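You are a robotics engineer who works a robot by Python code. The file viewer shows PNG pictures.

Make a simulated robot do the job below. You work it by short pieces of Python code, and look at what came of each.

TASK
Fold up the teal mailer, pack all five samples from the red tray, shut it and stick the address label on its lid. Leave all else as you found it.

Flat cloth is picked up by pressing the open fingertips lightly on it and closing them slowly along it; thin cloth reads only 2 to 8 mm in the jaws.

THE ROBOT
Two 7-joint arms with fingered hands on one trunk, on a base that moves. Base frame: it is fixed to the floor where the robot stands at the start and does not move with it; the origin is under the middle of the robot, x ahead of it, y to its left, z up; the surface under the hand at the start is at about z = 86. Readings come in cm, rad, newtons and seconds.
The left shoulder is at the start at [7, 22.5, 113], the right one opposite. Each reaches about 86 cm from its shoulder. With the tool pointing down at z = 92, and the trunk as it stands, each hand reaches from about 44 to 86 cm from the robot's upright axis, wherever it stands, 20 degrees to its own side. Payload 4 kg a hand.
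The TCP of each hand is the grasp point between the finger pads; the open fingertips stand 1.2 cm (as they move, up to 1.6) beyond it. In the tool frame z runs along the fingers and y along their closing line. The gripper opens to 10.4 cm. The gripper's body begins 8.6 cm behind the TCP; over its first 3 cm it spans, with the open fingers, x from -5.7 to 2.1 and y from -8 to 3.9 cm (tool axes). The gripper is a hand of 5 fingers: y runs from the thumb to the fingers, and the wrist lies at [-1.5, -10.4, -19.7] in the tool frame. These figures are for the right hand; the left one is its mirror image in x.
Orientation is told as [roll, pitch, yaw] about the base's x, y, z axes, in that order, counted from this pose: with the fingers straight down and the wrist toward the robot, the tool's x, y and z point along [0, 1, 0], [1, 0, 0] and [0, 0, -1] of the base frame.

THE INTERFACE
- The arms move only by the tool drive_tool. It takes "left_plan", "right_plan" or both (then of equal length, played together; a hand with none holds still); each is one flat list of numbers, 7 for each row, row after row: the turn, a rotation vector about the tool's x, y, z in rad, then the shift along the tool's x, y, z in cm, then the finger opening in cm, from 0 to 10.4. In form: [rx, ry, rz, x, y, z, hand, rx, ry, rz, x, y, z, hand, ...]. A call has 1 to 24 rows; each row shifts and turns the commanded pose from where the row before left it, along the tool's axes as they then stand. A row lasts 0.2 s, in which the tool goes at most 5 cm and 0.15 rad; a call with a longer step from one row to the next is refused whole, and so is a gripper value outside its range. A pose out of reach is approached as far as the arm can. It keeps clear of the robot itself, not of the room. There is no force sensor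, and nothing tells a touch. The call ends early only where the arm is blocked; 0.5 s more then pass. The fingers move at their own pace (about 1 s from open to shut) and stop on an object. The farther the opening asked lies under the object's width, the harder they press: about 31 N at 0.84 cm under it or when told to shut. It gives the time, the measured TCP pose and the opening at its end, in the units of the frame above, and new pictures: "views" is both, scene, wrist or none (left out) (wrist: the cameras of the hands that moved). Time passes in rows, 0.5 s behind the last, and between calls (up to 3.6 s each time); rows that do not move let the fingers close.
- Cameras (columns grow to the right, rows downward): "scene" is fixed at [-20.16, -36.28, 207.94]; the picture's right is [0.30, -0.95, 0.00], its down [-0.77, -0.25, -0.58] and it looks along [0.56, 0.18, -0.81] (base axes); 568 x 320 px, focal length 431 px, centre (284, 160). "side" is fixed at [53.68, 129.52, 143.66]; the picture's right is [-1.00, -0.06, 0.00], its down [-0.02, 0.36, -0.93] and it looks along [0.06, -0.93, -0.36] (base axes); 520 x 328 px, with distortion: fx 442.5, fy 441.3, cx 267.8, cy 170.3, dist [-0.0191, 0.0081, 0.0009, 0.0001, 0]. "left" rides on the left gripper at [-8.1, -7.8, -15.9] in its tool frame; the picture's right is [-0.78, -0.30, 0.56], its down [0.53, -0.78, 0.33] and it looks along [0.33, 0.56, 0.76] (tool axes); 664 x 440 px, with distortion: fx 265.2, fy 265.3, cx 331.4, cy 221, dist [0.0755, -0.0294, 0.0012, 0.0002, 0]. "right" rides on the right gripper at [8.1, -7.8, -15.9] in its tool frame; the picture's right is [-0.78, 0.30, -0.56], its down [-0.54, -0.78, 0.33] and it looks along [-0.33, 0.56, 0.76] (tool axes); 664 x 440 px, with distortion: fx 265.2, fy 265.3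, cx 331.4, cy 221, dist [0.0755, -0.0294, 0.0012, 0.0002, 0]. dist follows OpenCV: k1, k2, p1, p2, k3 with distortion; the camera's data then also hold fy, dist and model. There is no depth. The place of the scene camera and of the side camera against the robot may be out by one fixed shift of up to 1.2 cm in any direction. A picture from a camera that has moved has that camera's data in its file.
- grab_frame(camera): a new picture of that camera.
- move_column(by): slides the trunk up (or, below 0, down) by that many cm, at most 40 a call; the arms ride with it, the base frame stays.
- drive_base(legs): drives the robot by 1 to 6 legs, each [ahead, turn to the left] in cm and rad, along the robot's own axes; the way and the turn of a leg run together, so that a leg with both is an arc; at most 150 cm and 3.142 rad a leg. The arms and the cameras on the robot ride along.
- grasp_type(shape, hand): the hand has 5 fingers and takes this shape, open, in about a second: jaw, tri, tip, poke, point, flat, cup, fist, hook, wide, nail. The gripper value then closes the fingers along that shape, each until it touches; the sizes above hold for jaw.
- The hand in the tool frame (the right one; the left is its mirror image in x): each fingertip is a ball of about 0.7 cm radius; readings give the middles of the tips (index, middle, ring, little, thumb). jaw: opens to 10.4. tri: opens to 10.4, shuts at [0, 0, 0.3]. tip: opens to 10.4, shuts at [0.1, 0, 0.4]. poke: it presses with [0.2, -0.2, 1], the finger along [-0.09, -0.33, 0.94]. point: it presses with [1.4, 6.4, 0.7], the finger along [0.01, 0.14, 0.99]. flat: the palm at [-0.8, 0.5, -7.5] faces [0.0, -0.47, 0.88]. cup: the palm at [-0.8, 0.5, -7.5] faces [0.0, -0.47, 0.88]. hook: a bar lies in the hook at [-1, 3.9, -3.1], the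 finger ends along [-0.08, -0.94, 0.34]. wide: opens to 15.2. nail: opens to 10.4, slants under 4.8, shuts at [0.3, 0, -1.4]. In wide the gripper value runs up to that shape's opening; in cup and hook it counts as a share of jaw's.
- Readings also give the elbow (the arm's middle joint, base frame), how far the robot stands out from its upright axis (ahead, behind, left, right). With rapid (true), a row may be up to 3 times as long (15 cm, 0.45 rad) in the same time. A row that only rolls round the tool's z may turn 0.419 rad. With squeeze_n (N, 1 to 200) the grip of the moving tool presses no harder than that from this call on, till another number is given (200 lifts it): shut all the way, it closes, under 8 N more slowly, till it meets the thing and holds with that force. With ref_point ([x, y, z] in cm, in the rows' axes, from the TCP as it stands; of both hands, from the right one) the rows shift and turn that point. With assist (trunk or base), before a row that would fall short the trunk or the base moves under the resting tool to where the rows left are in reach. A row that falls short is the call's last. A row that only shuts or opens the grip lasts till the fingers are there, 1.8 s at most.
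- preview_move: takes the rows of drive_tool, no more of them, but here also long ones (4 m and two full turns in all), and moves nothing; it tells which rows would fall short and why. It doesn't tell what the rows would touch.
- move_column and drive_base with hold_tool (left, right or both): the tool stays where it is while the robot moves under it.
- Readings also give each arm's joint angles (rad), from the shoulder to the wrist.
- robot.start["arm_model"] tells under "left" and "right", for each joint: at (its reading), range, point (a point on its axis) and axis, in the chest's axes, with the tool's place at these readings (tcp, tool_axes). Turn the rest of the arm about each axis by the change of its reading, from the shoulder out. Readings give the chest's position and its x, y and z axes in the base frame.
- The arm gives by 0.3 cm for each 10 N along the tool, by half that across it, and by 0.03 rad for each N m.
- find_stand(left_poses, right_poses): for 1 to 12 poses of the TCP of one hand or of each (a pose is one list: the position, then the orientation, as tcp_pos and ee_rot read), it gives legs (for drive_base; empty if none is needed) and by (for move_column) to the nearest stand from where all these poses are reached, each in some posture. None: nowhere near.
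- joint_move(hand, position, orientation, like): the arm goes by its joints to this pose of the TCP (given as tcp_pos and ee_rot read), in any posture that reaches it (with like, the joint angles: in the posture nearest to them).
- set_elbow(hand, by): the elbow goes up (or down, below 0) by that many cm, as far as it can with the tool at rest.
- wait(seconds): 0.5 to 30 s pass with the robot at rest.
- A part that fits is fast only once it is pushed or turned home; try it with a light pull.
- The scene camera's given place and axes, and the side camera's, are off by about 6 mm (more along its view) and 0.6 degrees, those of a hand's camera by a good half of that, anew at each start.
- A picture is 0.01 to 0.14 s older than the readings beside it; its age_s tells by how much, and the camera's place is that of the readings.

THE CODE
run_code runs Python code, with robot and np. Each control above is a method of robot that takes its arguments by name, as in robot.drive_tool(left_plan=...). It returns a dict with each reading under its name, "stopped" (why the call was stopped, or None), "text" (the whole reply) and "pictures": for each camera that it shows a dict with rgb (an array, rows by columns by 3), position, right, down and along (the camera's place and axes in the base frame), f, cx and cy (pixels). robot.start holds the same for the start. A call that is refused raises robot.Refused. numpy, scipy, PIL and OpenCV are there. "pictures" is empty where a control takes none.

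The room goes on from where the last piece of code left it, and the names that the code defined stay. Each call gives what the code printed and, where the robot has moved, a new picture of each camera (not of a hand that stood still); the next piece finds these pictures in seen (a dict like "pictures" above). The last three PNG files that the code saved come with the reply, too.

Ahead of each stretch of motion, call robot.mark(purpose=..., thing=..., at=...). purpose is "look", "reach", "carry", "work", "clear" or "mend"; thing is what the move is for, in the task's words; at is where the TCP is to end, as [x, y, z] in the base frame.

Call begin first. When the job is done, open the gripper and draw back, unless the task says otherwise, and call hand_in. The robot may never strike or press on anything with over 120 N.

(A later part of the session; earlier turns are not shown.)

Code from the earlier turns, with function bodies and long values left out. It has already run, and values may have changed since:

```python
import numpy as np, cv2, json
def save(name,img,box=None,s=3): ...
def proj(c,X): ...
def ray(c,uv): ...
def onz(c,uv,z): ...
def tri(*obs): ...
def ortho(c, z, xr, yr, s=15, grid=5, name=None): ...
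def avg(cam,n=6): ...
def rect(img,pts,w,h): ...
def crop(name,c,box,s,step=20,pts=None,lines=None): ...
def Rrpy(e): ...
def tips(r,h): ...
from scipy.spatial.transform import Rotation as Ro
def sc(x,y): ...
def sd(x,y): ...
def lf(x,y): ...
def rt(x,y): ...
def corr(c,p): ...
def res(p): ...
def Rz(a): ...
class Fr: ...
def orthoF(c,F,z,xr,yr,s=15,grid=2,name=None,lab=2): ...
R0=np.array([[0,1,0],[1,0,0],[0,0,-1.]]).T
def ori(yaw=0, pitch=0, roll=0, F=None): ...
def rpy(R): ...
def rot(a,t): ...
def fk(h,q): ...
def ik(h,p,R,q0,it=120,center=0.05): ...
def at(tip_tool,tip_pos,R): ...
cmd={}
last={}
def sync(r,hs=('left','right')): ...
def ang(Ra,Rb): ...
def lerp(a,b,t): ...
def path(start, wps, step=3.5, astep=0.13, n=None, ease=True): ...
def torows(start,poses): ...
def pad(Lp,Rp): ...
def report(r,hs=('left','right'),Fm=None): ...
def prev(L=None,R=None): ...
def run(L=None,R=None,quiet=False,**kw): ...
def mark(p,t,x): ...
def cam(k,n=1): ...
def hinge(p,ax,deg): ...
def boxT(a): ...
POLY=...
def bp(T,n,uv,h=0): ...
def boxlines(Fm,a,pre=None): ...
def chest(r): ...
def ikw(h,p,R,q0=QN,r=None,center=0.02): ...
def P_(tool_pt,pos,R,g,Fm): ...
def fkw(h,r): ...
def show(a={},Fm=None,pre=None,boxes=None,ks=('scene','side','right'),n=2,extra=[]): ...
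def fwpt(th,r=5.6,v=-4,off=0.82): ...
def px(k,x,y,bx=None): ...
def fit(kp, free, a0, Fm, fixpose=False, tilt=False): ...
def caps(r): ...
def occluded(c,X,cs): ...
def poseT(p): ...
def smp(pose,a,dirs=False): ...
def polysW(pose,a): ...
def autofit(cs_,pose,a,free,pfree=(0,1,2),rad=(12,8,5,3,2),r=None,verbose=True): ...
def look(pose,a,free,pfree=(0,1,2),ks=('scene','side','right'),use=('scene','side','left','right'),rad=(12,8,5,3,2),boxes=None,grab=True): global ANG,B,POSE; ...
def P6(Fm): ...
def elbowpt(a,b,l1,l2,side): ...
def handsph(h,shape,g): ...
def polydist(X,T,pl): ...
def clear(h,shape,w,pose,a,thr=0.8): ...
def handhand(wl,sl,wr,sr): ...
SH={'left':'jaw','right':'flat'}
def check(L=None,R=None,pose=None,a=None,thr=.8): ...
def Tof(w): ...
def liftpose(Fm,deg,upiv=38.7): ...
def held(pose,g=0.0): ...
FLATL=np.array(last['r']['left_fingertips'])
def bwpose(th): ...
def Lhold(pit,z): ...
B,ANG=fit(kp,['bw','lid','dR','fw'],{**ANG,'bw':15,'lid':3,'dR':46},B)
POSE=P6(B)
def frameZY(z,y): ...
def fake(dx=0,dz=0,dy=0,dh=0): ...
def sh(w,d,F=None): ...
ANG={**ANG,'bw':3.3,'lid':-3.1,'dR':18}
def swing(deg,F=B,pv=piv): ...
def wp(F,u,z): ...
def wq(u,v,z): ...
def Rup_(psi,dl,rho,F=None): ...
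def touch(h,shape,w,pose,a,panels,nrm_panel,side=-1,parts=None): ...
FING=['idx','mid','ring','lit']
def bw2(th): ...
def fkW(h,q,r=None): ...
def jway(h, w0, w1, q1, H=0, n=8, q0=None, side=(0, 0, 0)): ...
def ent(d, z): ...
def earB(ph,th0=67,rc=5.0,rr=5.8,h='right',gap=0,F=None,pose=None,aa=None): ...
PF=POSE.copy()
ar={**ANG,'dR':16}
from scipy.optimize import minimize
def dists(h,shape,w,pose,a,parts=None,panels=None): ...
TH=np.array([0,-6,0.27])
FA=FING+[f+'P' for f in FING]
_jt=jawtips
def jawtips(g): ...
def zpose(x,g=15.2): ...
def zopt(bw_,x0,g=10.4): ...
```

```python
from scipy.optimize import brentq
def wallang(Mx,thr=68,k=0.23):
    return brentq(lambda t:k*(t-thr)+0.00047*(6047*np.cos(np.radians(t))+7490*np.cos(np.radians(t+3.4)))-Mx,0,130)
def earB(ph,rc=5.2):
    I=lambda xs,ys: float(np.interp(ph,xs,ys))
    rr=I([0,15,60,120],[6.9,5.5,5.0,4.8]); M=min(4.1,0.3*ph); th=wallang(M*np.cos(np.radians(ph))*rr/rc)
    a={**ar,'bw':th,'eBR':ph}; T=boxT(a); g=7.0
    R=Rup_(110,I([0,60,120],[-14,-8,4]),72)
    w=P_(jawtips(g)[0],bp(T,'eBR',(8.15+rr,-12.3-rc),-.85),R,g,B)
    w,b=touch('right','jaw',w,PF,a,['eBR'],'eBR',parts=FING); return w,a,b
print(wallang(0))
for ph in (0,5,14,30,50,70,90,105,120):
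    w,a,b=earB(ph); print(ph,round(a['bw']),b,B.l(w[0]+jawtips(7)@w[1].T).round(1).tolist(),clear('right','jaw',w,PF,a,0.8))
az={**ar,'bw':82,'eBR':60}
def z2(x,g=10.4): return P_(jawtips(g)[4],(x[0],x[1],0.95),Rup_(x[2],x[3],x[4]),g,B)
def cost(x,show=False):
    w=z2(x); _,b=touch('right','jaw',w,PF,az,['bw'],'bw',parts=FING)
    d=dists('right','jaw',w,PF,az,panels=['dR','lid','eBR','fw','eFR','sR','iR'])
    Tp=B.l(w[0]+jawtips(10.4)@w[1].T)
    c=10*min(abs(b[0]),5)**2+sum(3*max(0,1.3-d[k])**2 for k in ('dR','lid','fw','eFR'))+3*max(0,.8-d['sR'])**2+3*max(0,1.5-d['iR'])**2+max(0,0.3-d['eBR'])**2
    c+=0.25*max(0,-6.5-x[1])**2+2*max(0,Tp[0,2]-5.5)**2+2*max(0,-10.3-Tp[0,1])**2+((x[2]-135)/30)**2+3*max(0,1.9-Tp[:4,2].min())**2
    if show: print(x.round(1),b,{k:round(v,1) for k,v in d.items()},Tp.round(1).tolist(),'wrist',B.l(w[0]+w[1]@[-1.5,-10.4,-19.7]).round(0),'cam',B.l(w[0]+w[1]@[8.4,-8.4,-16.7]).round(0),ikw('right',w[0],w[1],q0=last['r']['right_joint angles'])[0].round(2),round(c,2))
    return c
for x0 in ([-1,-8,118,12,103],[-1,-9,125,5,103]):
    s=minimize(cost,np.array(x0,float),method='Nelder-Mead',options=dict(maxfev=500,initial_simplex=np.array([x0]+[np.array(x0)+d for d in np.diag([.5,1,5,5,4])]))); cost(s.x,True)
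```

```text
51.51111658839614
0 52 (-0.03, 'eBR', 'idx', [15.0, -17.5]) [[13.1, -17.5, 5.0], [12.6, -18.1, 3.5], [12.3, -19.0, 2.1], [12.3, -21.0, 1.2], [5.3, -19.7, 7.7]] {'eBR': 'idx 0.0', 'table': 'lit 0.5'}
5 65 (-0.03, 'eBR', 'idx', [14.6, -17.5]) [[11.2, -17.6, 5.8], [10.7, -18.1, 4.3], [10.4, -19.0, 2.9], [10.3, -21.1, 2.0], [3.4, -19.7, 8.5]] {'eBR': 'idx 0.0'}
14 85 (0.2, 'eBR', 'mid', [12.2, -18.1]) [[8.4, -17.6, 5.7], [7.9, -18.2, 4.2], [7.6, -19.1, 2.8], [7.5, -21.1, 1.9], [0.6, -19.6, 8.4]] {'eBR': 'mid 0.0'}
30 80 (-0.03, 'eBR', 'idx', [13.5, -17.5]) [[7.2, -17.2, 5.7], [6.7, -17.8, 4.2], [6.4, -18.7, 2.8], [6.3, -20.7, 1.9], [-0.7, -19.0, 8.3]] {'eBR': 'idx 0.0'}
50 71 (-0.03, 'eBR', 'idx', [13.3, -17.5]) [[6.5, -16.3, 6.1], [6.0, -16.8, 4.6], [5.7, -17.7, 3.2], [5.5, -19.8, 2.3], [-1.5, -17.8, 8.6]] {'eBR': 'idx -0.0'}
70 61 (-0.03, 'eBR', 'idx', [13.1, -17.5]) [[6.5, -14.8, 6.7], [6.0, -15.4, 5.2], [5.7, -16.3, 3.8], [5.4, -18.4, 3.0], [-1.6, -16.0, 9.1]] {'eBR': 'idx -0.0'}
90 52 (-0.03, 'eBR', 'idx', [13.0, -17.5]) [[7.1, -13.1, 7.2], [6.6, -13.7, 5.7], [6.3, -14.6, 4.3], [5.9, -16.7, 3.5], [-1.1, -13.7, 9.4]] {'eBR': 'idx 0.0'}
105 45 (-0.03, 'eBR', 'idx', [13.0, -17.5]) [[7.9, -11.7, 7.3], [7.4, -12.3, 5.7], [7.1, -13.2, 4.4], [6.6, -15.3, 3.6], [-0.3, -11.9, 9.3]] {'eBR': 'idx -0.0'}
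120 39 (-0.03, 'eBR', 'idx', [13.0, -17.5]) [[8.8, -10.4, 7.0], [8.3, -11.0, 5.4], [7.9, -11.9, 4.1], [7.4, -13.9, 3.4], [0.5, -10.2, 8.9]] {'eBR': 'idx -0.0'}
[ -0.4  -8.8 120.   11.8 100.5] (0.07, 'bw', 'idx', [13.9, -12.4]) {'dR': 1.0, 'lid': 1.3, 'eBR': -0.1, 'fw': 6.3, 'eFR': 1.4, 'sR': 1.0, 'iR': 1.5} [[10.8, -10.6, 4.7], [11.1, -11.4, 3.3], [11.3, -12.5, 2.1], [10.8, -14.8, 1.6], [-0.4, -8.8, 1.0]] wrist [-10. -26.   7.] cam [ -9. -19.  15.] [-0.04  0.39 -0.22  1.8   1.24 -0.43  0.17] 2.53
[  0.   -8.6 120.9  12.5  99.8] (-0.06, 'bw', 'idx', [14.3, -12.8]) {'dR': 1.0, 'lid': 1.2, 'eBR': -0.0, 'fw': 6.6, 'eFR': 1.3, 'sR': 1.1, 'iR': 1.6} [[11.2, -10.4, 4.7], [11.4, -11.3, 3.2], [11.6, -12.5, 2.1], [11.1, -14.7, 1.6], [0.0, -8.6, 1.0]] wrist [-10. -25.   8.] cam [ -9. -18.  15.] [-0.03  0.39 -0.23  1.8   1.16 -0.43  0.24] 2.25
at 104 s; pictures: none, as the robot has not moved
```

```python
XZ=s.x.copy()
ws=[earB(p) for p in (4,14,30,50,70,90,105,122)]
def wi(pos,R,g): return P_(jawtips(g)[0],pos,R,g,B)
Rb=Rup_(110,-8,72)
R1=path(cmd['right'],[x[0] for x in ws],step=2.0)
R2=path(R1[-1],[wi((7.4,-14,7.0),Rup_(110,0,72),7),wi((7.6,-18.8,6.6),Rb,8),wi((11,-18.8,6.0),Rb,9),wi((14.4,-16.5,5.3),Rb,10)],step=3.0)
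a58={**ar,'eBR':58}
check(R=R2,a=a58,thr=0.8)
if prev(R=R1+R2):
    mark('work','teal mailer back right ear',R1[-1][0])
    run(R=R1+R2)
    look(PF,a58,['bw','eBR'],ks=('scene','right','left'))
```

```text
0 L  R {'eBR': 'idx -0.7'} th/th 11.1
1 L  R {'eBR': 'idx -0.8'} th/th 13.5
2 L  R {'eBR': 'idx 0.1'} th/th 16.4
3 L  R {} th/th 19.4
4 L  R {} th/th 19.7
5 L  R {} th/th 18.7
6 L  R {} th/th 18.2
PREVIEW(16 rows): every row is in reach
right fingertips at the last pose, as now bent (base frame): [[38.0, -45.9, 91.8], [37.3, -46.3, 90.3], [36.8, -47.2, 88.8], [36.2, -48.8, 88.0], [29.8, -45.1, 94.3]]
t 107.9
right tcp(B) [  9.16 -17.55   6.97] err [0.15 0.25 0.09] rot err [ 0.002  0.    -0.003] w 9.72 q [ 0.42  0.48 -0.1   1.36  1.52 -1.29  0.48]
   tips(B) [[14.58, -16.31, 5.44], [14.06, -16.86, 3.89], [13.57, -17.79, 2.48], [13.51, -19.94, 1.63], [3.78, -18.07, 8.94]]
pose [ 30.05 -26.25  -0.28   0.     0.     0.  ] yaw -15.9 TB [  3.88 -17.65   0.  ] {'bw': '47.6+-0.2', 'eBR': '62.6+-1.2'} n [140, 112, 19, 60] med 0.37
at 108 s; pictures: scene, right, left, side, a.png, b.png, c.png
```

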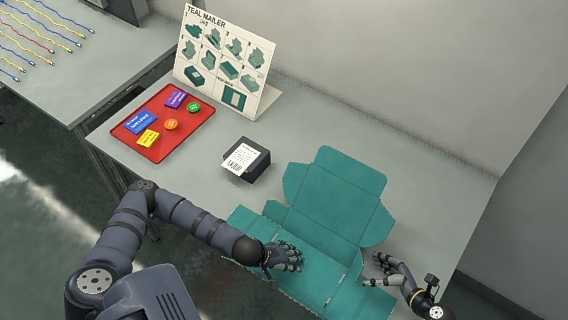

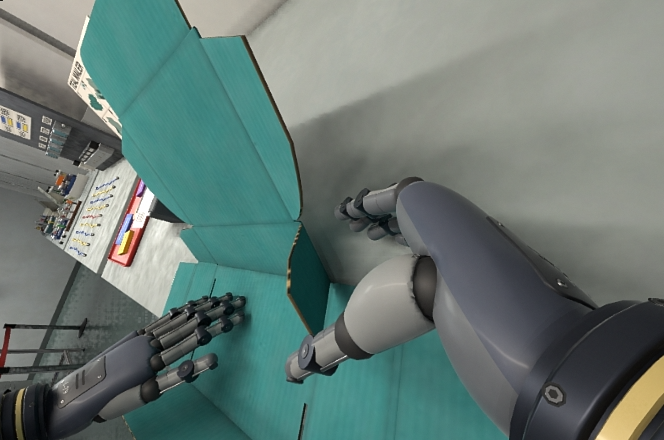

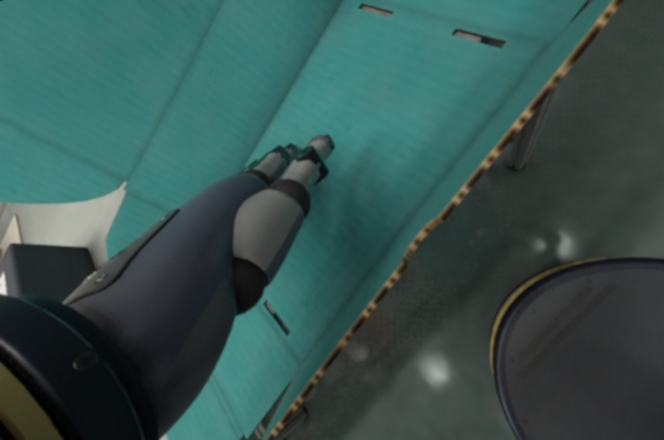

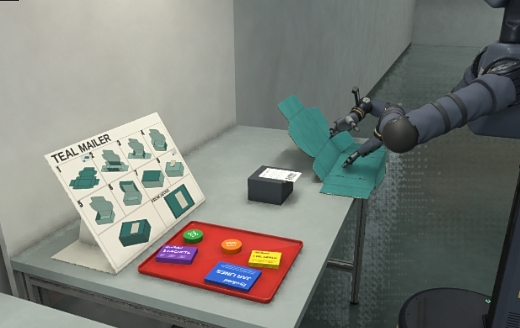

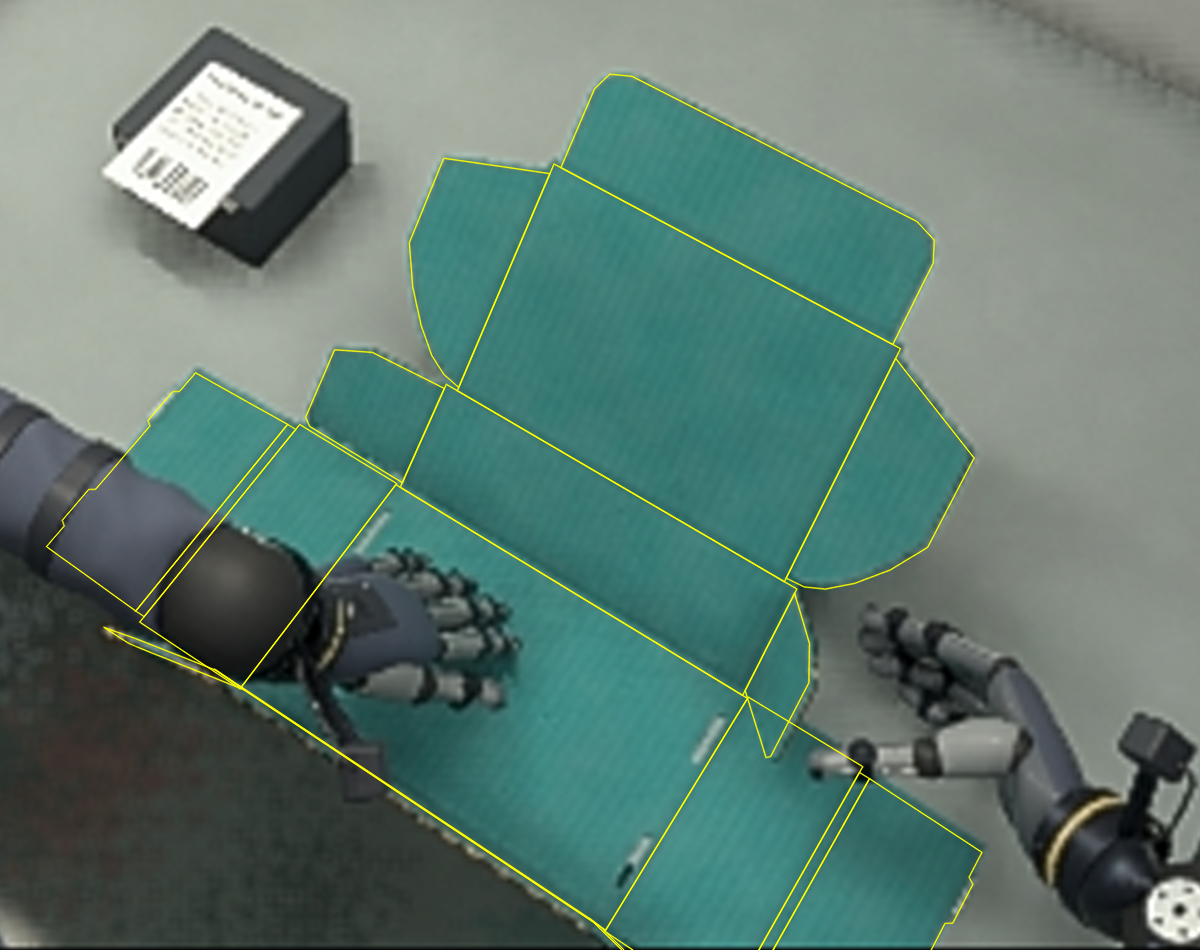

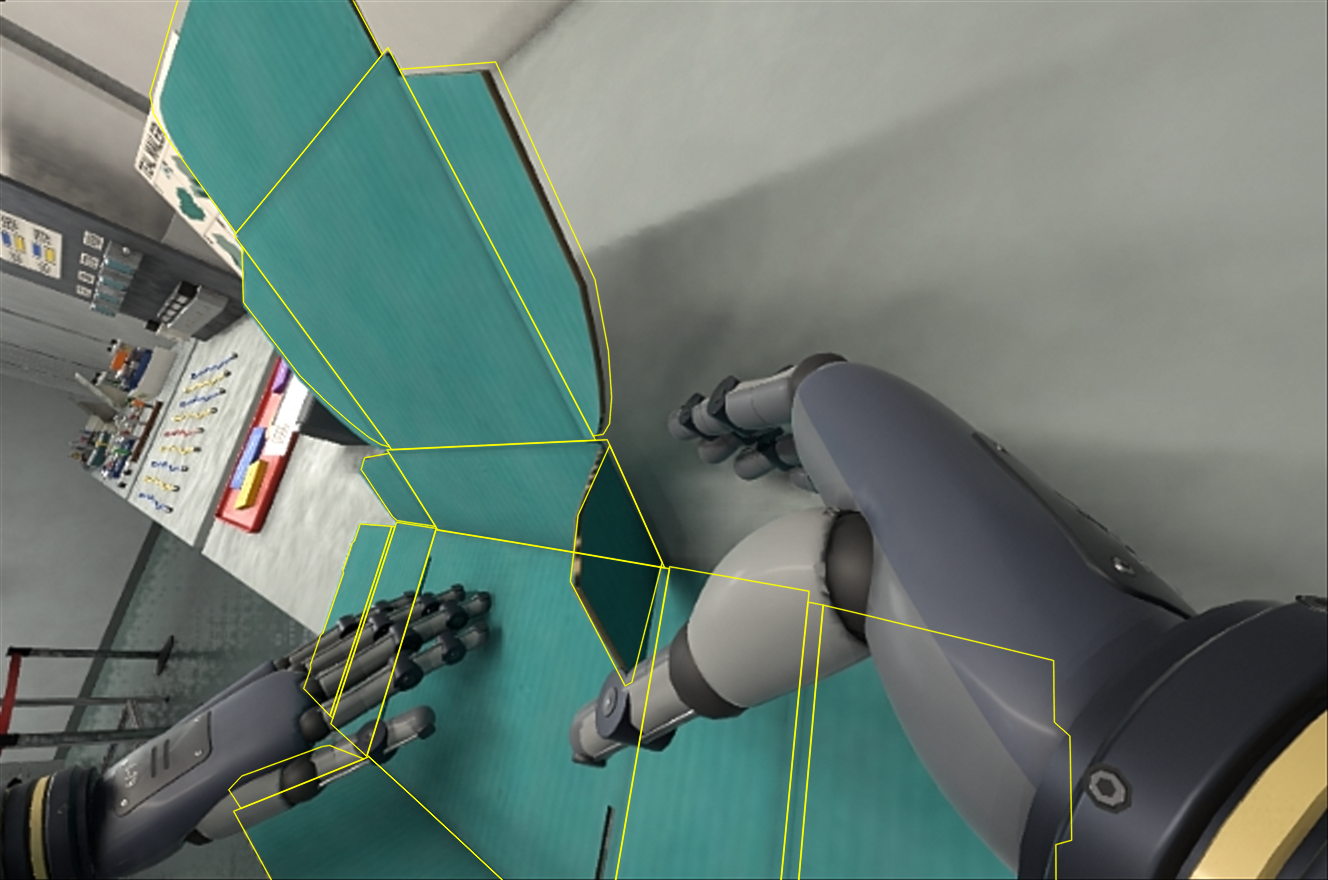

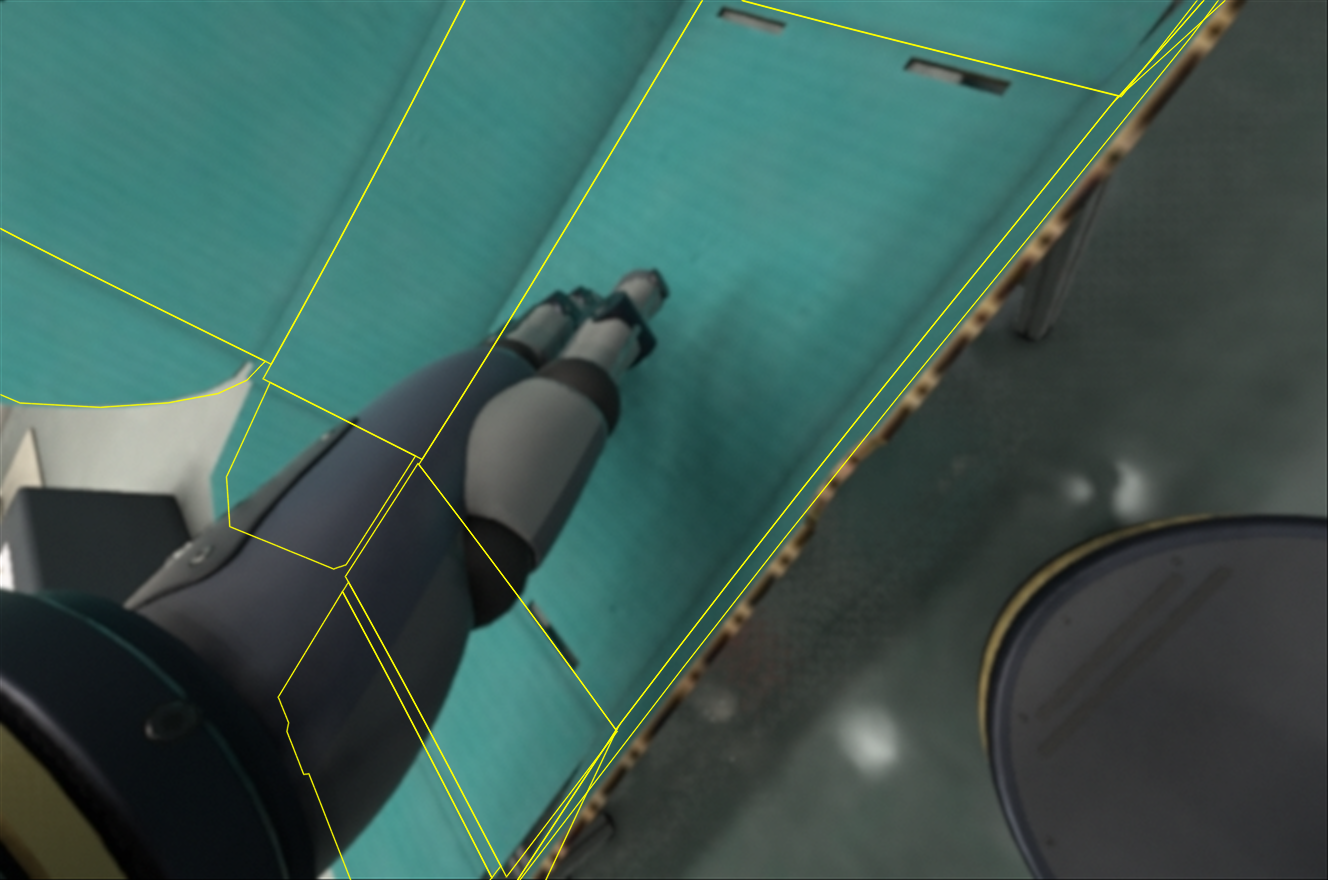

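```python
PF=POSE.copy(); ar={**ANG}
wz=z2(XZ)
def zway(s_):
    th=48+(82-48)*s_; a={**ar,'bw':th}; T=boxT(a)
    R=Rup_(110+(XZ[2]-110)*s_,-8+(XZ[3]+8)*s_,72+(XZ[4]-72)*s_)
    w=wi(B.l(B.w(bp(T,'bw',(8.15+7.6-2.3*s_,-10.2),-1.2))),R,10.4)
    w,b=touch('right','jaw',w,PF,a,['bw','lid'],'bw',parts=FING); return w,a,b
W=[wi((14.8,-10.6,5.1),Rb,10.4)]
print(clear('right','jaw',W[0],PF,ar,1.2))
for s_ in (0.1,0.3,0.5,0.7,0.85):
    w,a,b=zway(s_); W.append(w); print(s_,b,B.l(w[0]+jawtips(10.4)@w[1].T).round(1).tolist(),clear('right','jaw',w,PF,a,1.0),handhand(cmd['left'],'flat',w,'jaw'))
print(clear('right','jaw',wz,PF,{**ar,'bw':82},1.3),handhand(cmd['left'],'flat',wz,'jaw'))
Rp=path(cmd['right'],W+[sh(wz,(0,0,0.4))],step=2.2,astep=0.1)+[sh(wz,(0,0,-0.3)),sh(wz,(0,0,-0.8))]
print(len(Rp)); prev(R=Rp)
```

```text
{'bw': 'idx 0.8', 'lid': 'idx 0.6', 'eBR': 'idx 1.1', 'dR': 'idxP 0.5', 'table': 'lit 0.7'}
0.1 (-0.04, 'lid', 'idx', [16.0, -11.6]) [[13.7, -10.2, 5.2], [13.2, -10.8, 3.6], [13.0, -11.7, 2.3], [12.8, -14.0, 1.5], [2.2, -11.7, 8.2]] {'bw': 'idx 0.0', 'lid': 'idx 0.0', 'eBR': 'idx 0.3', 'dR': 'idxP -0.0', 'table': 'lit 0.8'} th/th 11.4
0.3 (0.32, 'bw', 'idx', [15.9, -12.3]) [[13.1, -10.2, 5.2], [12.8, -10.8, 3.7], [12.7, -11.8, 2.3], [12.5, -14.1, 1.7], [1.3, -10.9, 6.8]] {'bw': 'idx 0.0', 'lid': 'idx 0.2', 'eBR': 'idx 0.1', 'dR': 'idxP 0.1', 'table': 'lit 1.0'} th/th 10.0
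0.5 (0.54, 'bw', 'idx', [15.7, -12.9]) [[12.5, -10.2, 5.3], [12.3, -10.9, 3.7], [12.3, -12.0, 2.4], [12.0, -14.3, 1.8], [0.5, -10.1, 5.4]] {'bw': 'idx -0.0', 'lid': 'idx 0.3', 'eBR': 'idx 0.0', 'dR': 'idxP 0.1'} th/th 8.8
0.7 (0.83, 'bw', 'idx', [15.3, -12.8]) [[11.9, -10.2, 5.2], [12.0, -11.0, 3.7], [12.0, -12.1, 2.4], [11.7, -14.4, 1.9], [0.2, -9.4, 3.8]] {'bw': 'idx -0.0', 'lid': 'idx 0.5', 'eBR': 'idx -0.0', 'dR': 'idxP 0.2'} th/th 7.8
0.85 (1.04, 'bw', 'idx', [15.0, -12.7]) [[11.6, -10.2, 5.1], [11.8, -11.0, 3.6], [11.9, -12.2, 2.4], [11.5, -14.4, 1.9], [0.1, -8.9, 2.6]] {'bw': 'idx -0.0', 'lid': 'idx 0.7', 'eBR': 'idx -0.0', 'dR': 'idxP 0.4'} th/th 7.3
{'base': 'th -0.1', 'bw': 'idx 0.0', 'lid': 'idx 1.2', 'eBR': 'idx 0.0', 'eFR': 'wrist 1.3', 'sR': 'lit 1.1', 'dR': 'idx 1.0', 'table': 'th 0.2'} th/th 7.4
14
PREVIEW(14 rows): every row is in reach
right fingertips at the last pose, as now bent (base frame): [[37.7, -39.2, 89.9], [37.8, -40.1, 88.4], [37.6, -41.3, 87.1], [36.6, -43.3, 86.7], [27.8, -34.6, 86.2]]
at 108 s; pictures: scene, side
```

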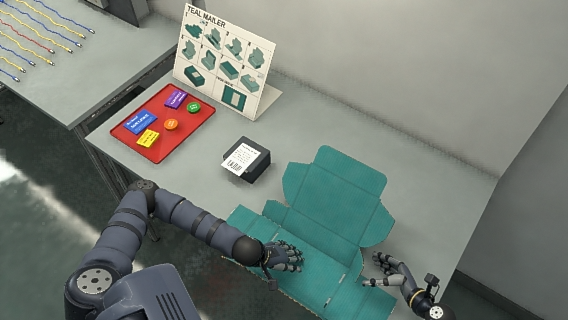

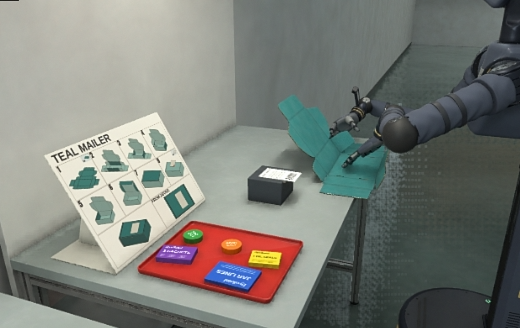

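```python
mark('work','teal mailer back wall',Rp[-1][0])
run(R=Rp)
look(PF,{**ar,'bw':82},['bw','eBR'],ks=('scene','right','side'))
```

```text
t 111.2
right tcp(B) [  5.66 -10.19   2.2 ] err [ 0.11 -0.24  0.28] rot err [ 0.006  0.003 -0.003] w 10.11 q [-0.04  0.31 -0.16  1.79  1.17 -0.51  0.16]
   tips(B) [[11.06, -10.7, 4.15], [11.49, -11.52, 2.68], [11.6, -12.76, 1.44], [11.11, -15.13, 0.95], [0.03, -8.57, 0.95]]
pose [ 30.02 -26.32  -0.28   0.     0.     0.  ] yaw -15.9 TB [  3.88 -17.74   0.  ] {'bw': '86.6+-0.1', 'eBR': '67.7+-1.5'} n [130, 118, 17, 24] med 0.39
at 111 s; pictures: scene, right, side, a.png, b.png, c.png
```

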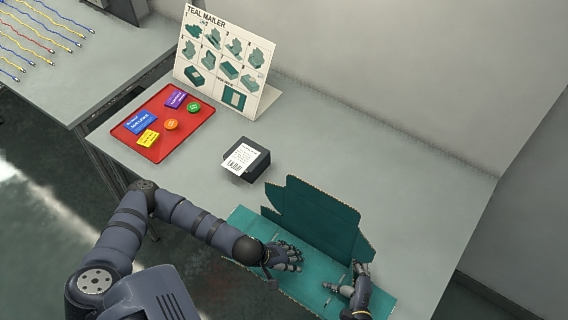

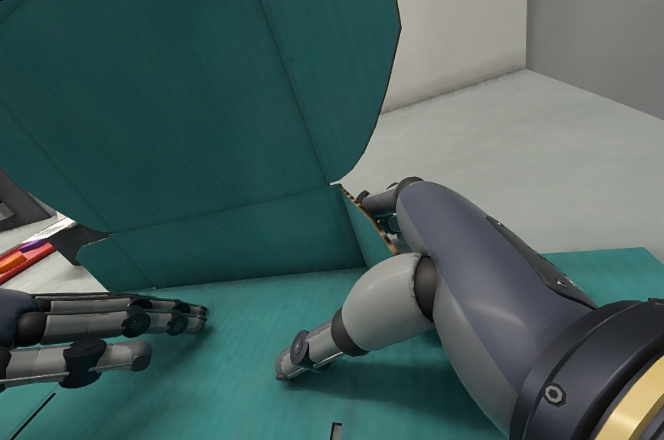

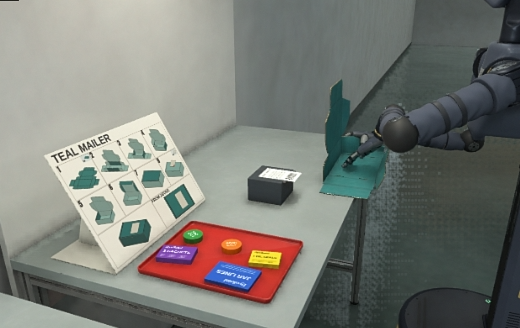

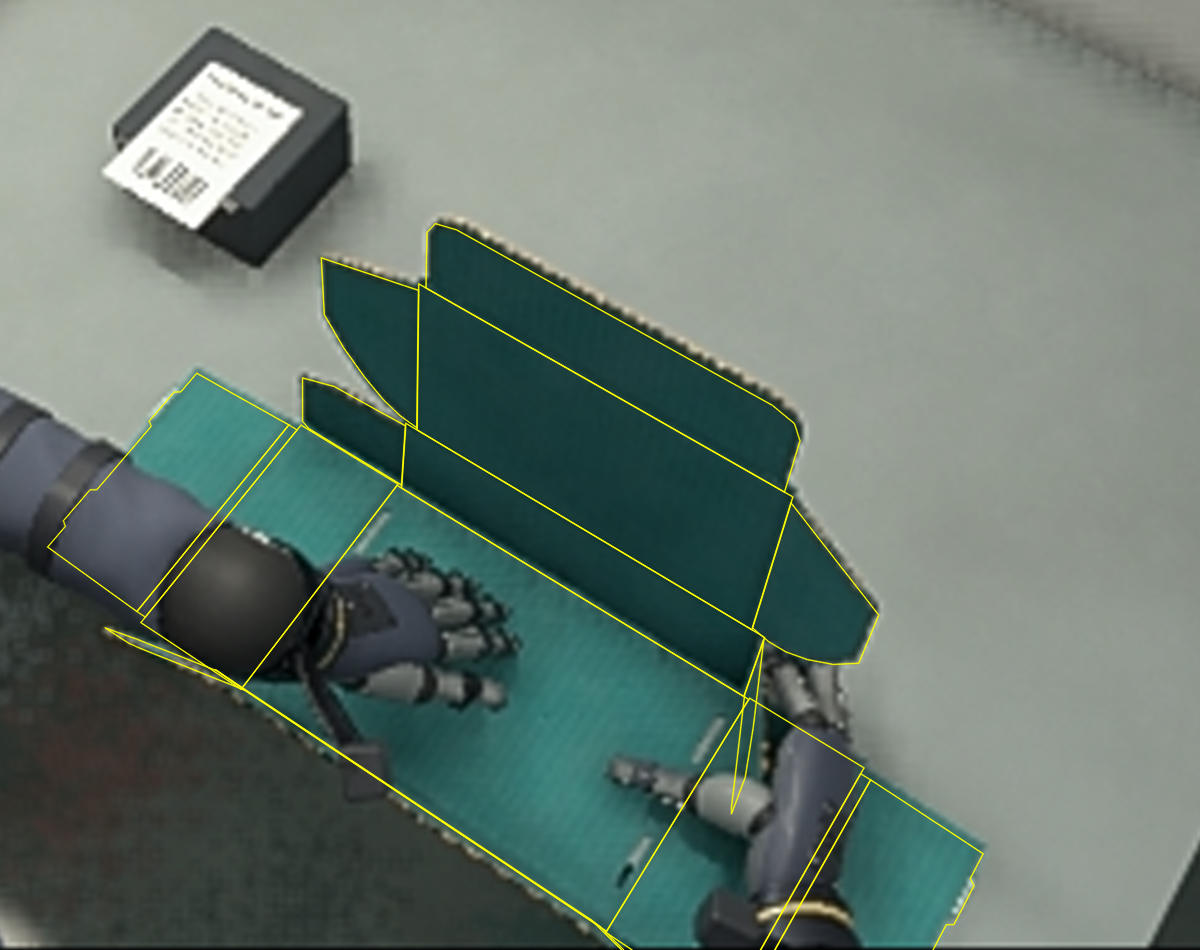

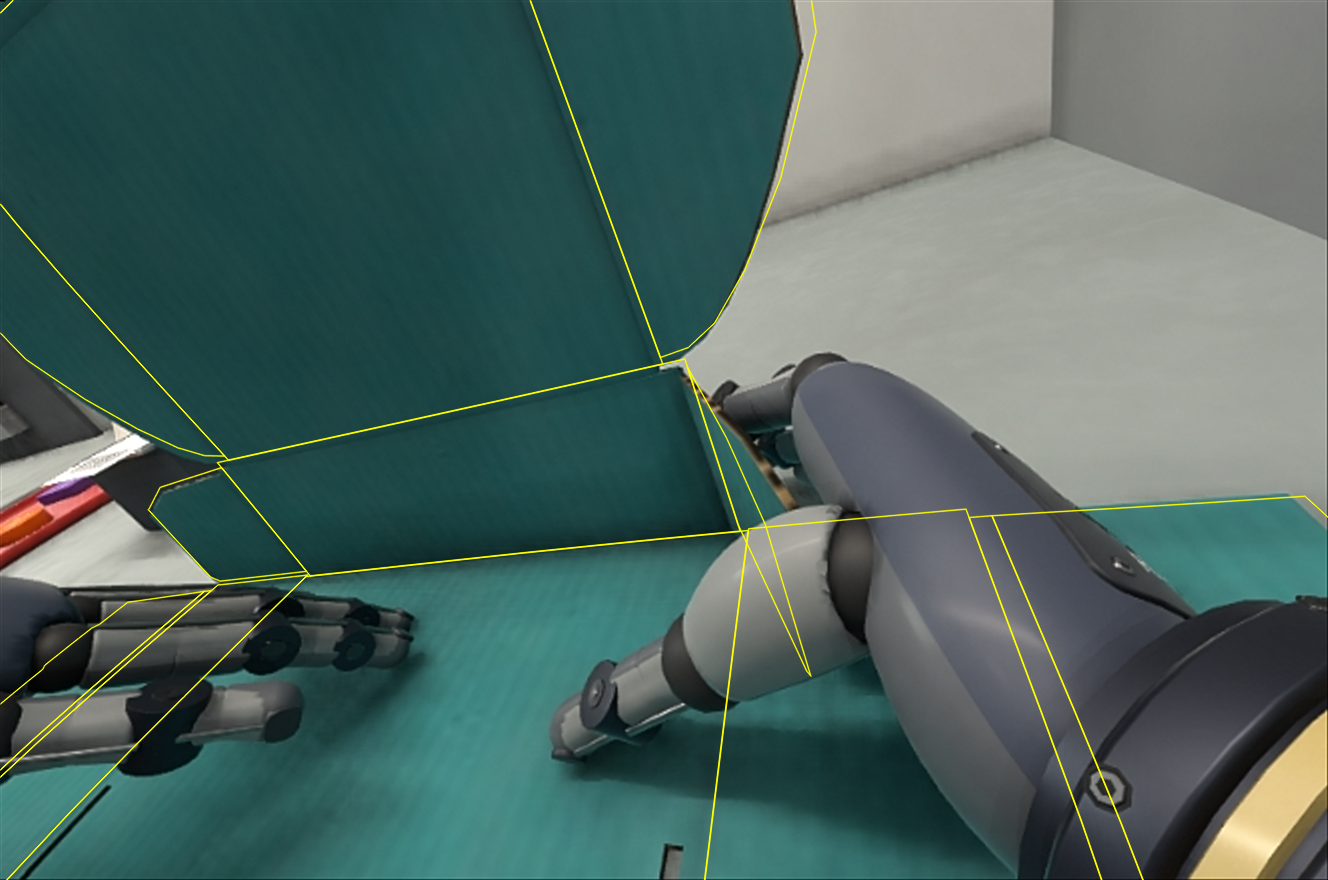

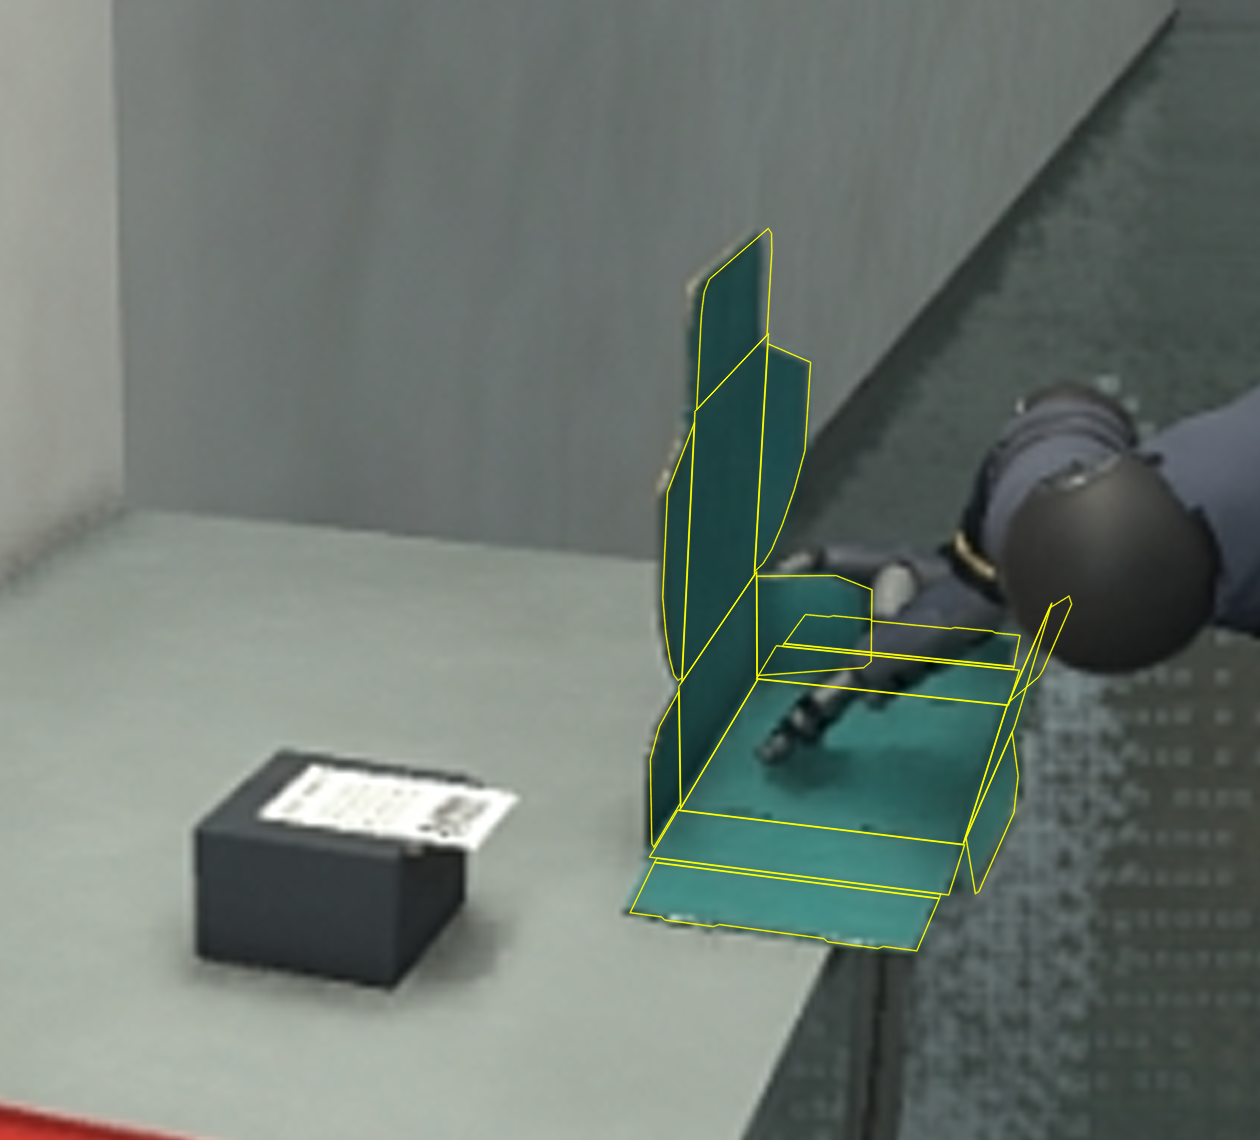

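```python
print(last['r']['right_fingertips'])
def turn(w,axis,deg,pt,F=None):
    F=F or B; Rr_=rot(F.R@np.array(axis,float)/np.linalg.norm(axis),np.radians(deg)); c=F.w(pt); return (c+Rr_@(w[0]-c),Rr_@w[1],w[2])
w=turn(cmd['right'],(0,1,0),-5.5,(8.5,-12,4))
print(B.l(w[0]+jawtips(10.4)@w[1].T).round(1).tolist(),clear('right','jaw',w,PF,ANG,1.0))
mark('work','teal mailer base',w[0])
r=run(R=path(cmd['right'],[w],n=2))
print(r['right_fingertips'])
```

```text
[[0.63, 5.72, 0.31], [-1.1, 5.88, 0.42], [-2.8, 5.88, -0.03], [-4.35, 5.74, -1.94], [0.57, -5.96, 0.24]]
[[11.2, -10.3, 4.1], [11.6, -11.2, 2.7], [11.9, -12.4, 1.6], [11.4, -14.6, 1.0], [0.4, -8.5, -0.6]] {'base': 'th -0.9', 'bw': 'idx 0.4', 'eBR': 'idx 0.4', 'eFR': 'wrist 0.7', 'sR': 'palm -0.0', 'bR': 'palm -0.2', 'iR': 'palm -0.2', 'table': 'th -0.8'}
t 112.1
right tcp(B) [  5.69 -10.19   2.55] err [-0.09 -0.33  0.9 ] rot err [0.018 0.026 0.007] w 9.71 q [-0.04  0.35 -0.19  1.76  1.39 -0.41 -0.06]
   tips(B) [[11.1, -10.75, 4.98], [11.49, -11.47, 3.44], [11.7, -12.7, 2.19], [11.27, -15.06, 1.64], [0.08, -8.43, 1.16]]
[[0.64, 5.91, 0.26], [-1.1, 5.88, 0.42], [-2.8, 5.88, -0.03], [-4.35, 5.74, -1.94], [0.88, -5.98, 0.26]]
at 112 s; pictures: scene, right, side
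```

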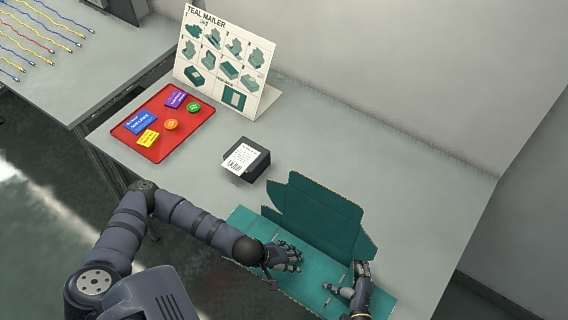

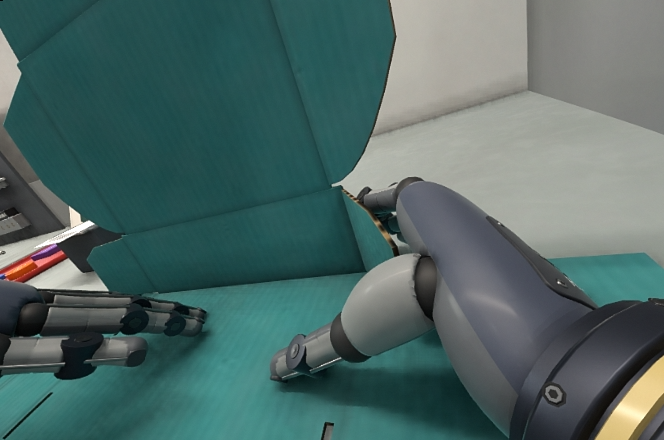

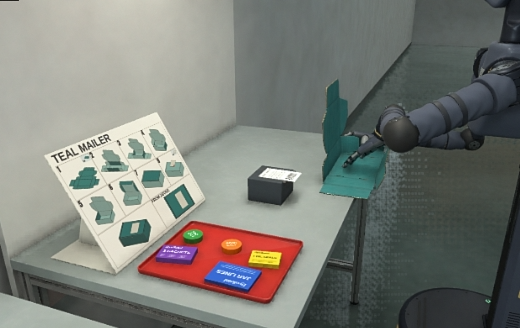

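```python
look(PF,ANG,['bw'],ks=())
PF=POSE.copy()
def mirw(w,F=None):
    F=F or B; p=F.l(w[0])*[1,-1,1]; R=np.diag([1,-1,1])@F.R.T@w[1]@np.diag([-1,1,1]); return (F.w(p),F.R@R,w[2])
def mira(a):
    o=dict(a)
    for k in a:
        if k.endswith('L'): o[k]=a[k[:-1]+'R']; o[k[:-1]+'R']=a[k]
    return o
def earBs(ph,a_,th,rc=5.2,gap=0):
    # right-hand terms; the wall stands firm at th
    I=lambda xs,ys: float(np.interp(ph,xs,ys))
    a={**a_,'bw':th,'eBR':ph}; T=boxT(a); g=I([0,90,160],[7,6.5,6])
    R=Rup_(110,I([0,60,110,160],[-10,-4,8,22]),86)
    w=P_(jawtips(g)[0],bp(T,'eBR',(8.15+5.5,-12.3-rc),-.85),R,g,B)
    w,b=touch('right','jaw',w,PF,a,['eBR'],'eBR',parts=FING); return sh(w,gap*T['eBR'][:3,2]*-1),a,b
def earFs(ph,a_,th0,k=0.23,rc=5.2,gap=0,ph0=-11):
    I=lambda xs,ys: float(np.interp(ph,xs,ys))
    M=min(4.1,0.2*(ph-ph0)); th=th0+M*np.cos(np.radians(ph))*4.6/rc/k
    a={**a_,'fw':th,'eFR':ph}; T=boxT(a); g=I([0,60,140],[5.5,4.5,4])
    R=Rup_(112,I([-11,40,90,140],[18,20,12,0]),90)
    w=P_(jawtips(g)[4],bp(T,'eFR',(-8.17-I([-11,60,140],[5.0,4.4,4.2]),-12.3-rc),-.87),R,g,B)
    w,b=touch('right','jaw',w,PF,a,['eFR'],'eFR',parts=['th']); return sh(w,gap*T['eFR'][:3,2]*-1),a,b
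am=mira(ANG); q=last['r']['left_joint angles']
for ph in (0,30,60,90,120,145,162):
    w,a,b=earBs(ph,am,ANG['bw']); wl=mirw(w); q,e,m,el=ikw('left',wl[0],wl[1],q0=q)
    print('B',ph,b,B.l(wl[0]+(jawtips(w[2])*[-1,1,1])@wl[1].T).round(1)[[0,3,4]].tolist(),q.round(1),'%.1f'%e,clear('left','jaw',wl,PF,mira(a),1.0))
am2={**am,'eBR':86}
for ph in (-11,10,35,60,90,120,142):
    w,a,b=earFs(ph,am2,73); wl=mirw(w); q,e,m,el=ikw('left',wl[0],wl[1],q0=q)
    print('F',ph,round(a['fw']),b,B.l(wl[0]+(jawtips(w[2])*[-1,1,1])@wl[1].T).round(1)[[0,3,4]].tolist(),q.round(1),'%.1f'%e,clear('left','jaw',wl,PF,mira(a),1.0),handhand(wl,'jaw',cmd['right'],'jaw'))
```

```text
pose [ 30.09 -26.2   -0.28   0.     0.     0.  ] yaw -16.0 TB [  3.9 -17.6   0. ] {'bw': '83.7+-0.1'} n [129, 116, 19, 22] med 0.55
B 0 (-0.03, 'eBR', 'idx', [13.7, -17.5]) [[9.6, 17.5, 5.5], [9.5, 21.0, 1.6], [1.2, 19.2, 6.1]] [ 0.3  0.7 -0.4  1.5  1.9 -0.9  0.2] 0.0 {'eBL': 'idx -0.0', 'table': 'lit 0.9'}
B 30 (-0.03, 'eBR', 'idx', [13.6, -17.5]) [[6.9, 17.2, 5.8], [7.1, 20.7, 1.9], [-1.4, 18.5, 6.2]] [ 0.1  0.7 -0.2  1.6  1.8 -0.9  0.3] 0.0 {'eBL': 'idx 0.0', 'bL': 'lit 0.9', 'iL': 'lit 0.9'}
B 60 (-0.03, 'eBR', 'idx', [13.6, -17.5]) [[4.7, 15.6, 6.1], [4.8, 19.1, 2.1], [-3.4, 16.4, 6.3]] [ 0.   0.6 -0.1  1.8  1.6 -0.9  0.3] 0.0 {'eBL': 'idx -0.0'}
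B 90 (-0.03, 'eBR', 'idx', [13.6, -17.5]) [[3.6, 13.1, 6.2], [3.5, 16.6, 2.3], [-4.4, 13.0, 6.1]] [-0.1  0.6 -0.2  1.9  1.4 -0.7  0.5] 0.0 {'eBL': 'idx 0.0'}
B 120 (-0.03, 'eBR', 'idx', [13.7, -17.5]) [[3.9, 10.4, 6.1], [3.5, 13.9, 2.3], [-3.8, 9.3, 5.7]] [-0.1  0.5 -0.3  2.   1.1 -0.5  0.8] 0.0 {'eBL': 'idx -0.0'}
B 145 (-0.03, 'eBR', 'idx', [13.6, -17.5]) [[5.1, 8.5, 6.0], [4.5, 12.0, 2.1], [-2.2, 6.6, 5.2]] [-0.1  0.4 -0.3  2.   0.7 -0.5  1. ] 0.0 {'eBL': 'idx -0.0', 'eFL': 'wrist -0.3'}
B 162 (-0.03, 'eBR', 'idx', [13.6, -17.5]) [[6.4, 7.6, 5.9], [5.6, 11.0, 2.0], [-0.7, 5.3, 4.9]] [-0.1  0.3 -0.3  2.   0.5 -0.4  1.1] 0.0 {'eBL': 'idx -0.0', 'eFL': 'wrist -1.3'}
F -11 73 (0.0, 'eFR', 'th', [-13.2, -17.5]) [[-4.7, 18.9, 5.7], [-5.1, 22.5, 1.9], [-11.4, 17.2, 4.4]] [-0.5  0.9 -0.2  2.1  0.8  0.   1.1] 0.0 {'eFL': 'th -0.0', 'iL': 'lit 1.0'} idx/th 27.3
F 10 89 (0.0, 'eFR', 'th', [-13.0, -17.5]) [[-1.8, 19.3, 6.3], [-2.1, 22.9, 2.5], [-8.2, 17.6, 5.0]] [-0.4  0.9 -0.2  2.1  0.8 -0.   1.1] 0.0 {'eFL': 'th -0.0'} th/th 26.7
F 35 86 (0.0, 'eFR', 'th', [-12.8, -17.5]) [[-0.2, 18.8, 6.2], [-0.6, 22.3, 2.4], [-6.2, 17.1, 4.9]] [-0.3  0.8 -0.3  2.1  0.8 -0.1  1.1] 0.0 {'eFL': 'th -0.0'} th/th 25.6
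F 60 81 (0.0, 'eFR', 'th', [-12.6, -17.5]) [[0.9, 16.9, 6.3], [0.6, 20.5, 2.5], [-4.9, 15.7, 5.1]] [-0.2  0.9 -0.4  2.   0.8 -0.1  1.1] 0.0 {'eFL': 'th -0.0'} th/th 24.0
F 90 73 (0.0, 'eFR', 'th', [-12.5, -17.5]) [[1.2, 14.0, 6.8], [1.1, 17.5, 3.0], [-4.5, 13.2, 5.8]] [-0.1  0.9 -0.5  2.   0.9 -0.2  1.1] 0.0 {'eBL': 'idx 0.3', 'eFL': 'th -0.0'} th/th 21.8
F 120 65 (-0.0, 'eFR', 'th', [-12.4, -17.5]) [[0.1, 10.6, 6.8], [0.2, 14.1, 3.0], [-5.5, 10.5, 6.1]] [ 0.1  1.  -0.7  2.   1.  -0.2  1.1] 0.0 {'eBL': 'mid -0.7', 'eFL': 'th -0.0'} idx/th 19.2
F 142 61 (0.0, 'eFR', 'th', [-12.4, -17.5]) [[-1.4, 8.4, 6.2], [-1.1, 11.9, 2.4], [-6.8, 8.7, 5.7]] [ 0.2  1.  -0.8  2.   1.1 -0.1  1.1] 0.0 {'eBL': 'mid -0.8', 'eFL': 'th 0.0'} idx/th 17.0
at 112 s; pictures: none, as the robot has not moved
```

```python
def earBs(ph,a_,th,rc=5.2,gap=0):
    I=lambda xs,ys: float(np.interp(ph,xs,ys))
    a={**a_,'bw':th,'eBR':ph}; T=boxT(a); g=I([0,90,160],[7,6.5,6])
    R=Rup_(I([0,40,160],[110,112,124]),I([0,60,110,160],[-10,-4,6,15]),86)
    w=P_(jawtips(g)[0],bp(T,'eBR',(8.15+I([0,160],[5.5,4.8]),-12.3-rc),-.85),R,g,B)
    w,b=touch('right','jaw',w,PF,a,['eBR'],'eBR',parts=FING); return sh(w,gap*T['eBR'][:3,2]*-1),a,b
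def earFs(ph,a_,th0,k=0.23,rc=5.2,gap=0,ph0=-11):
    I=lambda xs,ys: float(np.interp(ph,xs,ys))
    M=min(4.1,0.2*(ph-ph0)); th=th0+M*np.cos(np.radians(ph))*4.6/rc/k
    a={**a_,'fw':th,'eFR':ph}; T=boxT(a); g=I([0,60,140],[5.5,4.5,4])
    R=Rup_(128,I([-11,40,90,140],[14,16,10,0]),94)
    w=P_(jawtips(g)[4],bp(T,'eFR',(-8.17-I([-11,60,140],[4.6,4.2,4.0]),-12.3-rc),-.87),R,g,B)
    w,b=touch('right','jaw',w,PF,a,['eFR'],'eFR',parts=['th']); return sh(w,gap*T['eFR'][:3,2]*-1),a,b
q=last['r']['left_joint angles']
for ph in (0,60,120,145,162):
    w,a,b=earBs(ph,am,ANG['bw']); wl=mirw(w); q,e,m,el=ikw('left',wl[0],wl[1],q0=q)
    print('B',ph,b,q.round(1),'%.1f'%e,clear('left','jaw',wl,PF,mira(a),1.0))
for ph in (-11,35,90,120,142):
    w,a,b=earFs(ph,am2,73); wl=mirw(w); q,e,m,el=ikw('left',wl[0],wl[1],q0=q)
    print('F',ph,b,q.round(1),'%.1f'%e,clear('left','jaw',wl,PF,mira(a),1.0))
ws=mirw(earBs(0,am,ANG['bw'],gap=1.3)[0])
mid=lerp(cmd['left'],ws,0.55); mid=(B.w([-3,22,8]),mid[1],10.4)
print(B.l(mid[0]+FLATL@mid[1].T).round(1).tolist(),clear('left','jaw',mid,PF,ANG,2.5))
L1=path(cmd['left'],[sh(cmd['left'],(-1,0.5,5)),(B.w([-7,13,9.5]),lerp(cmd['left'],mid,0.5)[1],10.4),mid],step=3.8,astep=0.14)
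check(L=L1,thr=1.2)
L2=path(mid,[sh(ws,(-0.5,6,1.5)),ws],step=3.2,astep=0.14)
SH['left']='jaw'; check(L=L2,thr=1.2); SH['left']='flat'
prev(L=L1+L2)
```

```text
B 0 (-0.03, 'eBR', 'idx', [13.7, -17.5]) [ 0.3  0.7 -0.4  1.5  1.9 -0.9  0.2] 0.0 {'eBL': 'idx -0.0', 'table': 'lit 0.9'}
B 60 (-0.03, 'eBR', 'idx', [13.4, -17.5]) [ 0.1  0.8 -0.3  1.8  1.7 -0.7  0.4] 0.0 {'eBL': 'idx -0.0'}
B 120 (-0.03, 'eBR', 'idx', [13.1, -17.5]) [ 0.   0.7 -0.4  2.   0.9 -0.6  1. ] 0.0 {'eBL': 'idx -0.0'}
B 145 (-0.03, 'eBR', 'idx', [13.0, -17.5]) [ 0.   0.6 -0.4  2.   0.6 -0.6  1.1] 0.0 {'eBL': 'idx -0.0'}
B 162 (-0.03, 'eBR', 'idx', [13.0, -17.5]) [ 0.1  0.5 -0.4  2.   0.5 -0.7  1.1] 0.0 {'bw': 'mid 0.7', 'eBL': 'idx -0.0'}
F -11 (-0.0, 'eFR', 'th', [-12.8, -17.5]) [-0.5  0.9 -0.1  2.3  0.5 -0.2  1.1] 0.0 {'eFL': 'th 0.0'}
F 35 (0.0, 'eFR', 'th', [-12.5, -17.5]) [-0.3  0.8 -0.2  2.2  0.5 -0.3  1.1] 0.0 {'eFL': 'th -0.0'}
F 90 (0.0, 'eFR', 'th', [-12.3, -17.5]) [-0.1  0.8 -0.4  2.2  0.6 -0.5  1.1] 0.0 {'eBL': 'idx -0.1', 'eFL': 'th -0.0'}
F 120 (-0.0, 'eFR', 'th', [-12.2, -17.5]) [ 0.   0.8 -0.5  2.2  0.7 -0.5  1.1] 0.0 {'eBL': 'mid -0.7', 'eFL': 'th -0.0'}
F 142 (0.0, 'eFR', 'th', [-12.2, -17.5]) [ 0.1  0.8 -0.6  2.2  0.7 -0.6  1.1] 0.0 {'eBL': 'ring -0.2', 'eFL': 'th -0.0'}
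[[6.2, 19.7, 8.7], [7.1, 20.9, 6.9], [6.6, 23.0, 6.0], [5.2, 26.0, 5.9], [2.8, 19.6, 13.5]] {}
0 L {'base': 'mid 0.2', 'table': 'mid 0.5'} R  idx/th 9.0
1 L {} R  idx/th 10.6
2 L {} R  idx/th 14.0
3 L {} R  idx/th 17.3
4 L {} R  idx/th 20.6
5 L {} R  idx/th 23.9
6 L {} R  idx/th 27.4
7 L {'eBL': 'mid 1.1'} R  idx/th 29.1
0 L {} R  idx/th 28.5
1 L {} R  idx/th 29.5
2 L {} R  idx/th 30.5
3 L {} R  idx/th 31.6
4 L {'disp': 'ring -0.0'} R  idx/idx 32.5
5 L {'disp': 'ringP 0.3'} R  idx/idx 30.7
6 L {'eBL': 'idx 1.2', 'table': 'lit 1.1'} R  idx/idx 28.0
7 L {'table': 'lit 0.8'} R  idx/idx 26.6
PREVIEW(16 rows): every row is in reach
left fingertips at the last pose, as now bent (base frame): [[51.5, -12.5, 92.2], [52.3, -12.6, 89.7], [51.8, -11.1, 88.0], [50.3, -8.4, 86.5], [48.9, -10.0, 96.1]]
at 112 s; pictures: scene, right, side
```

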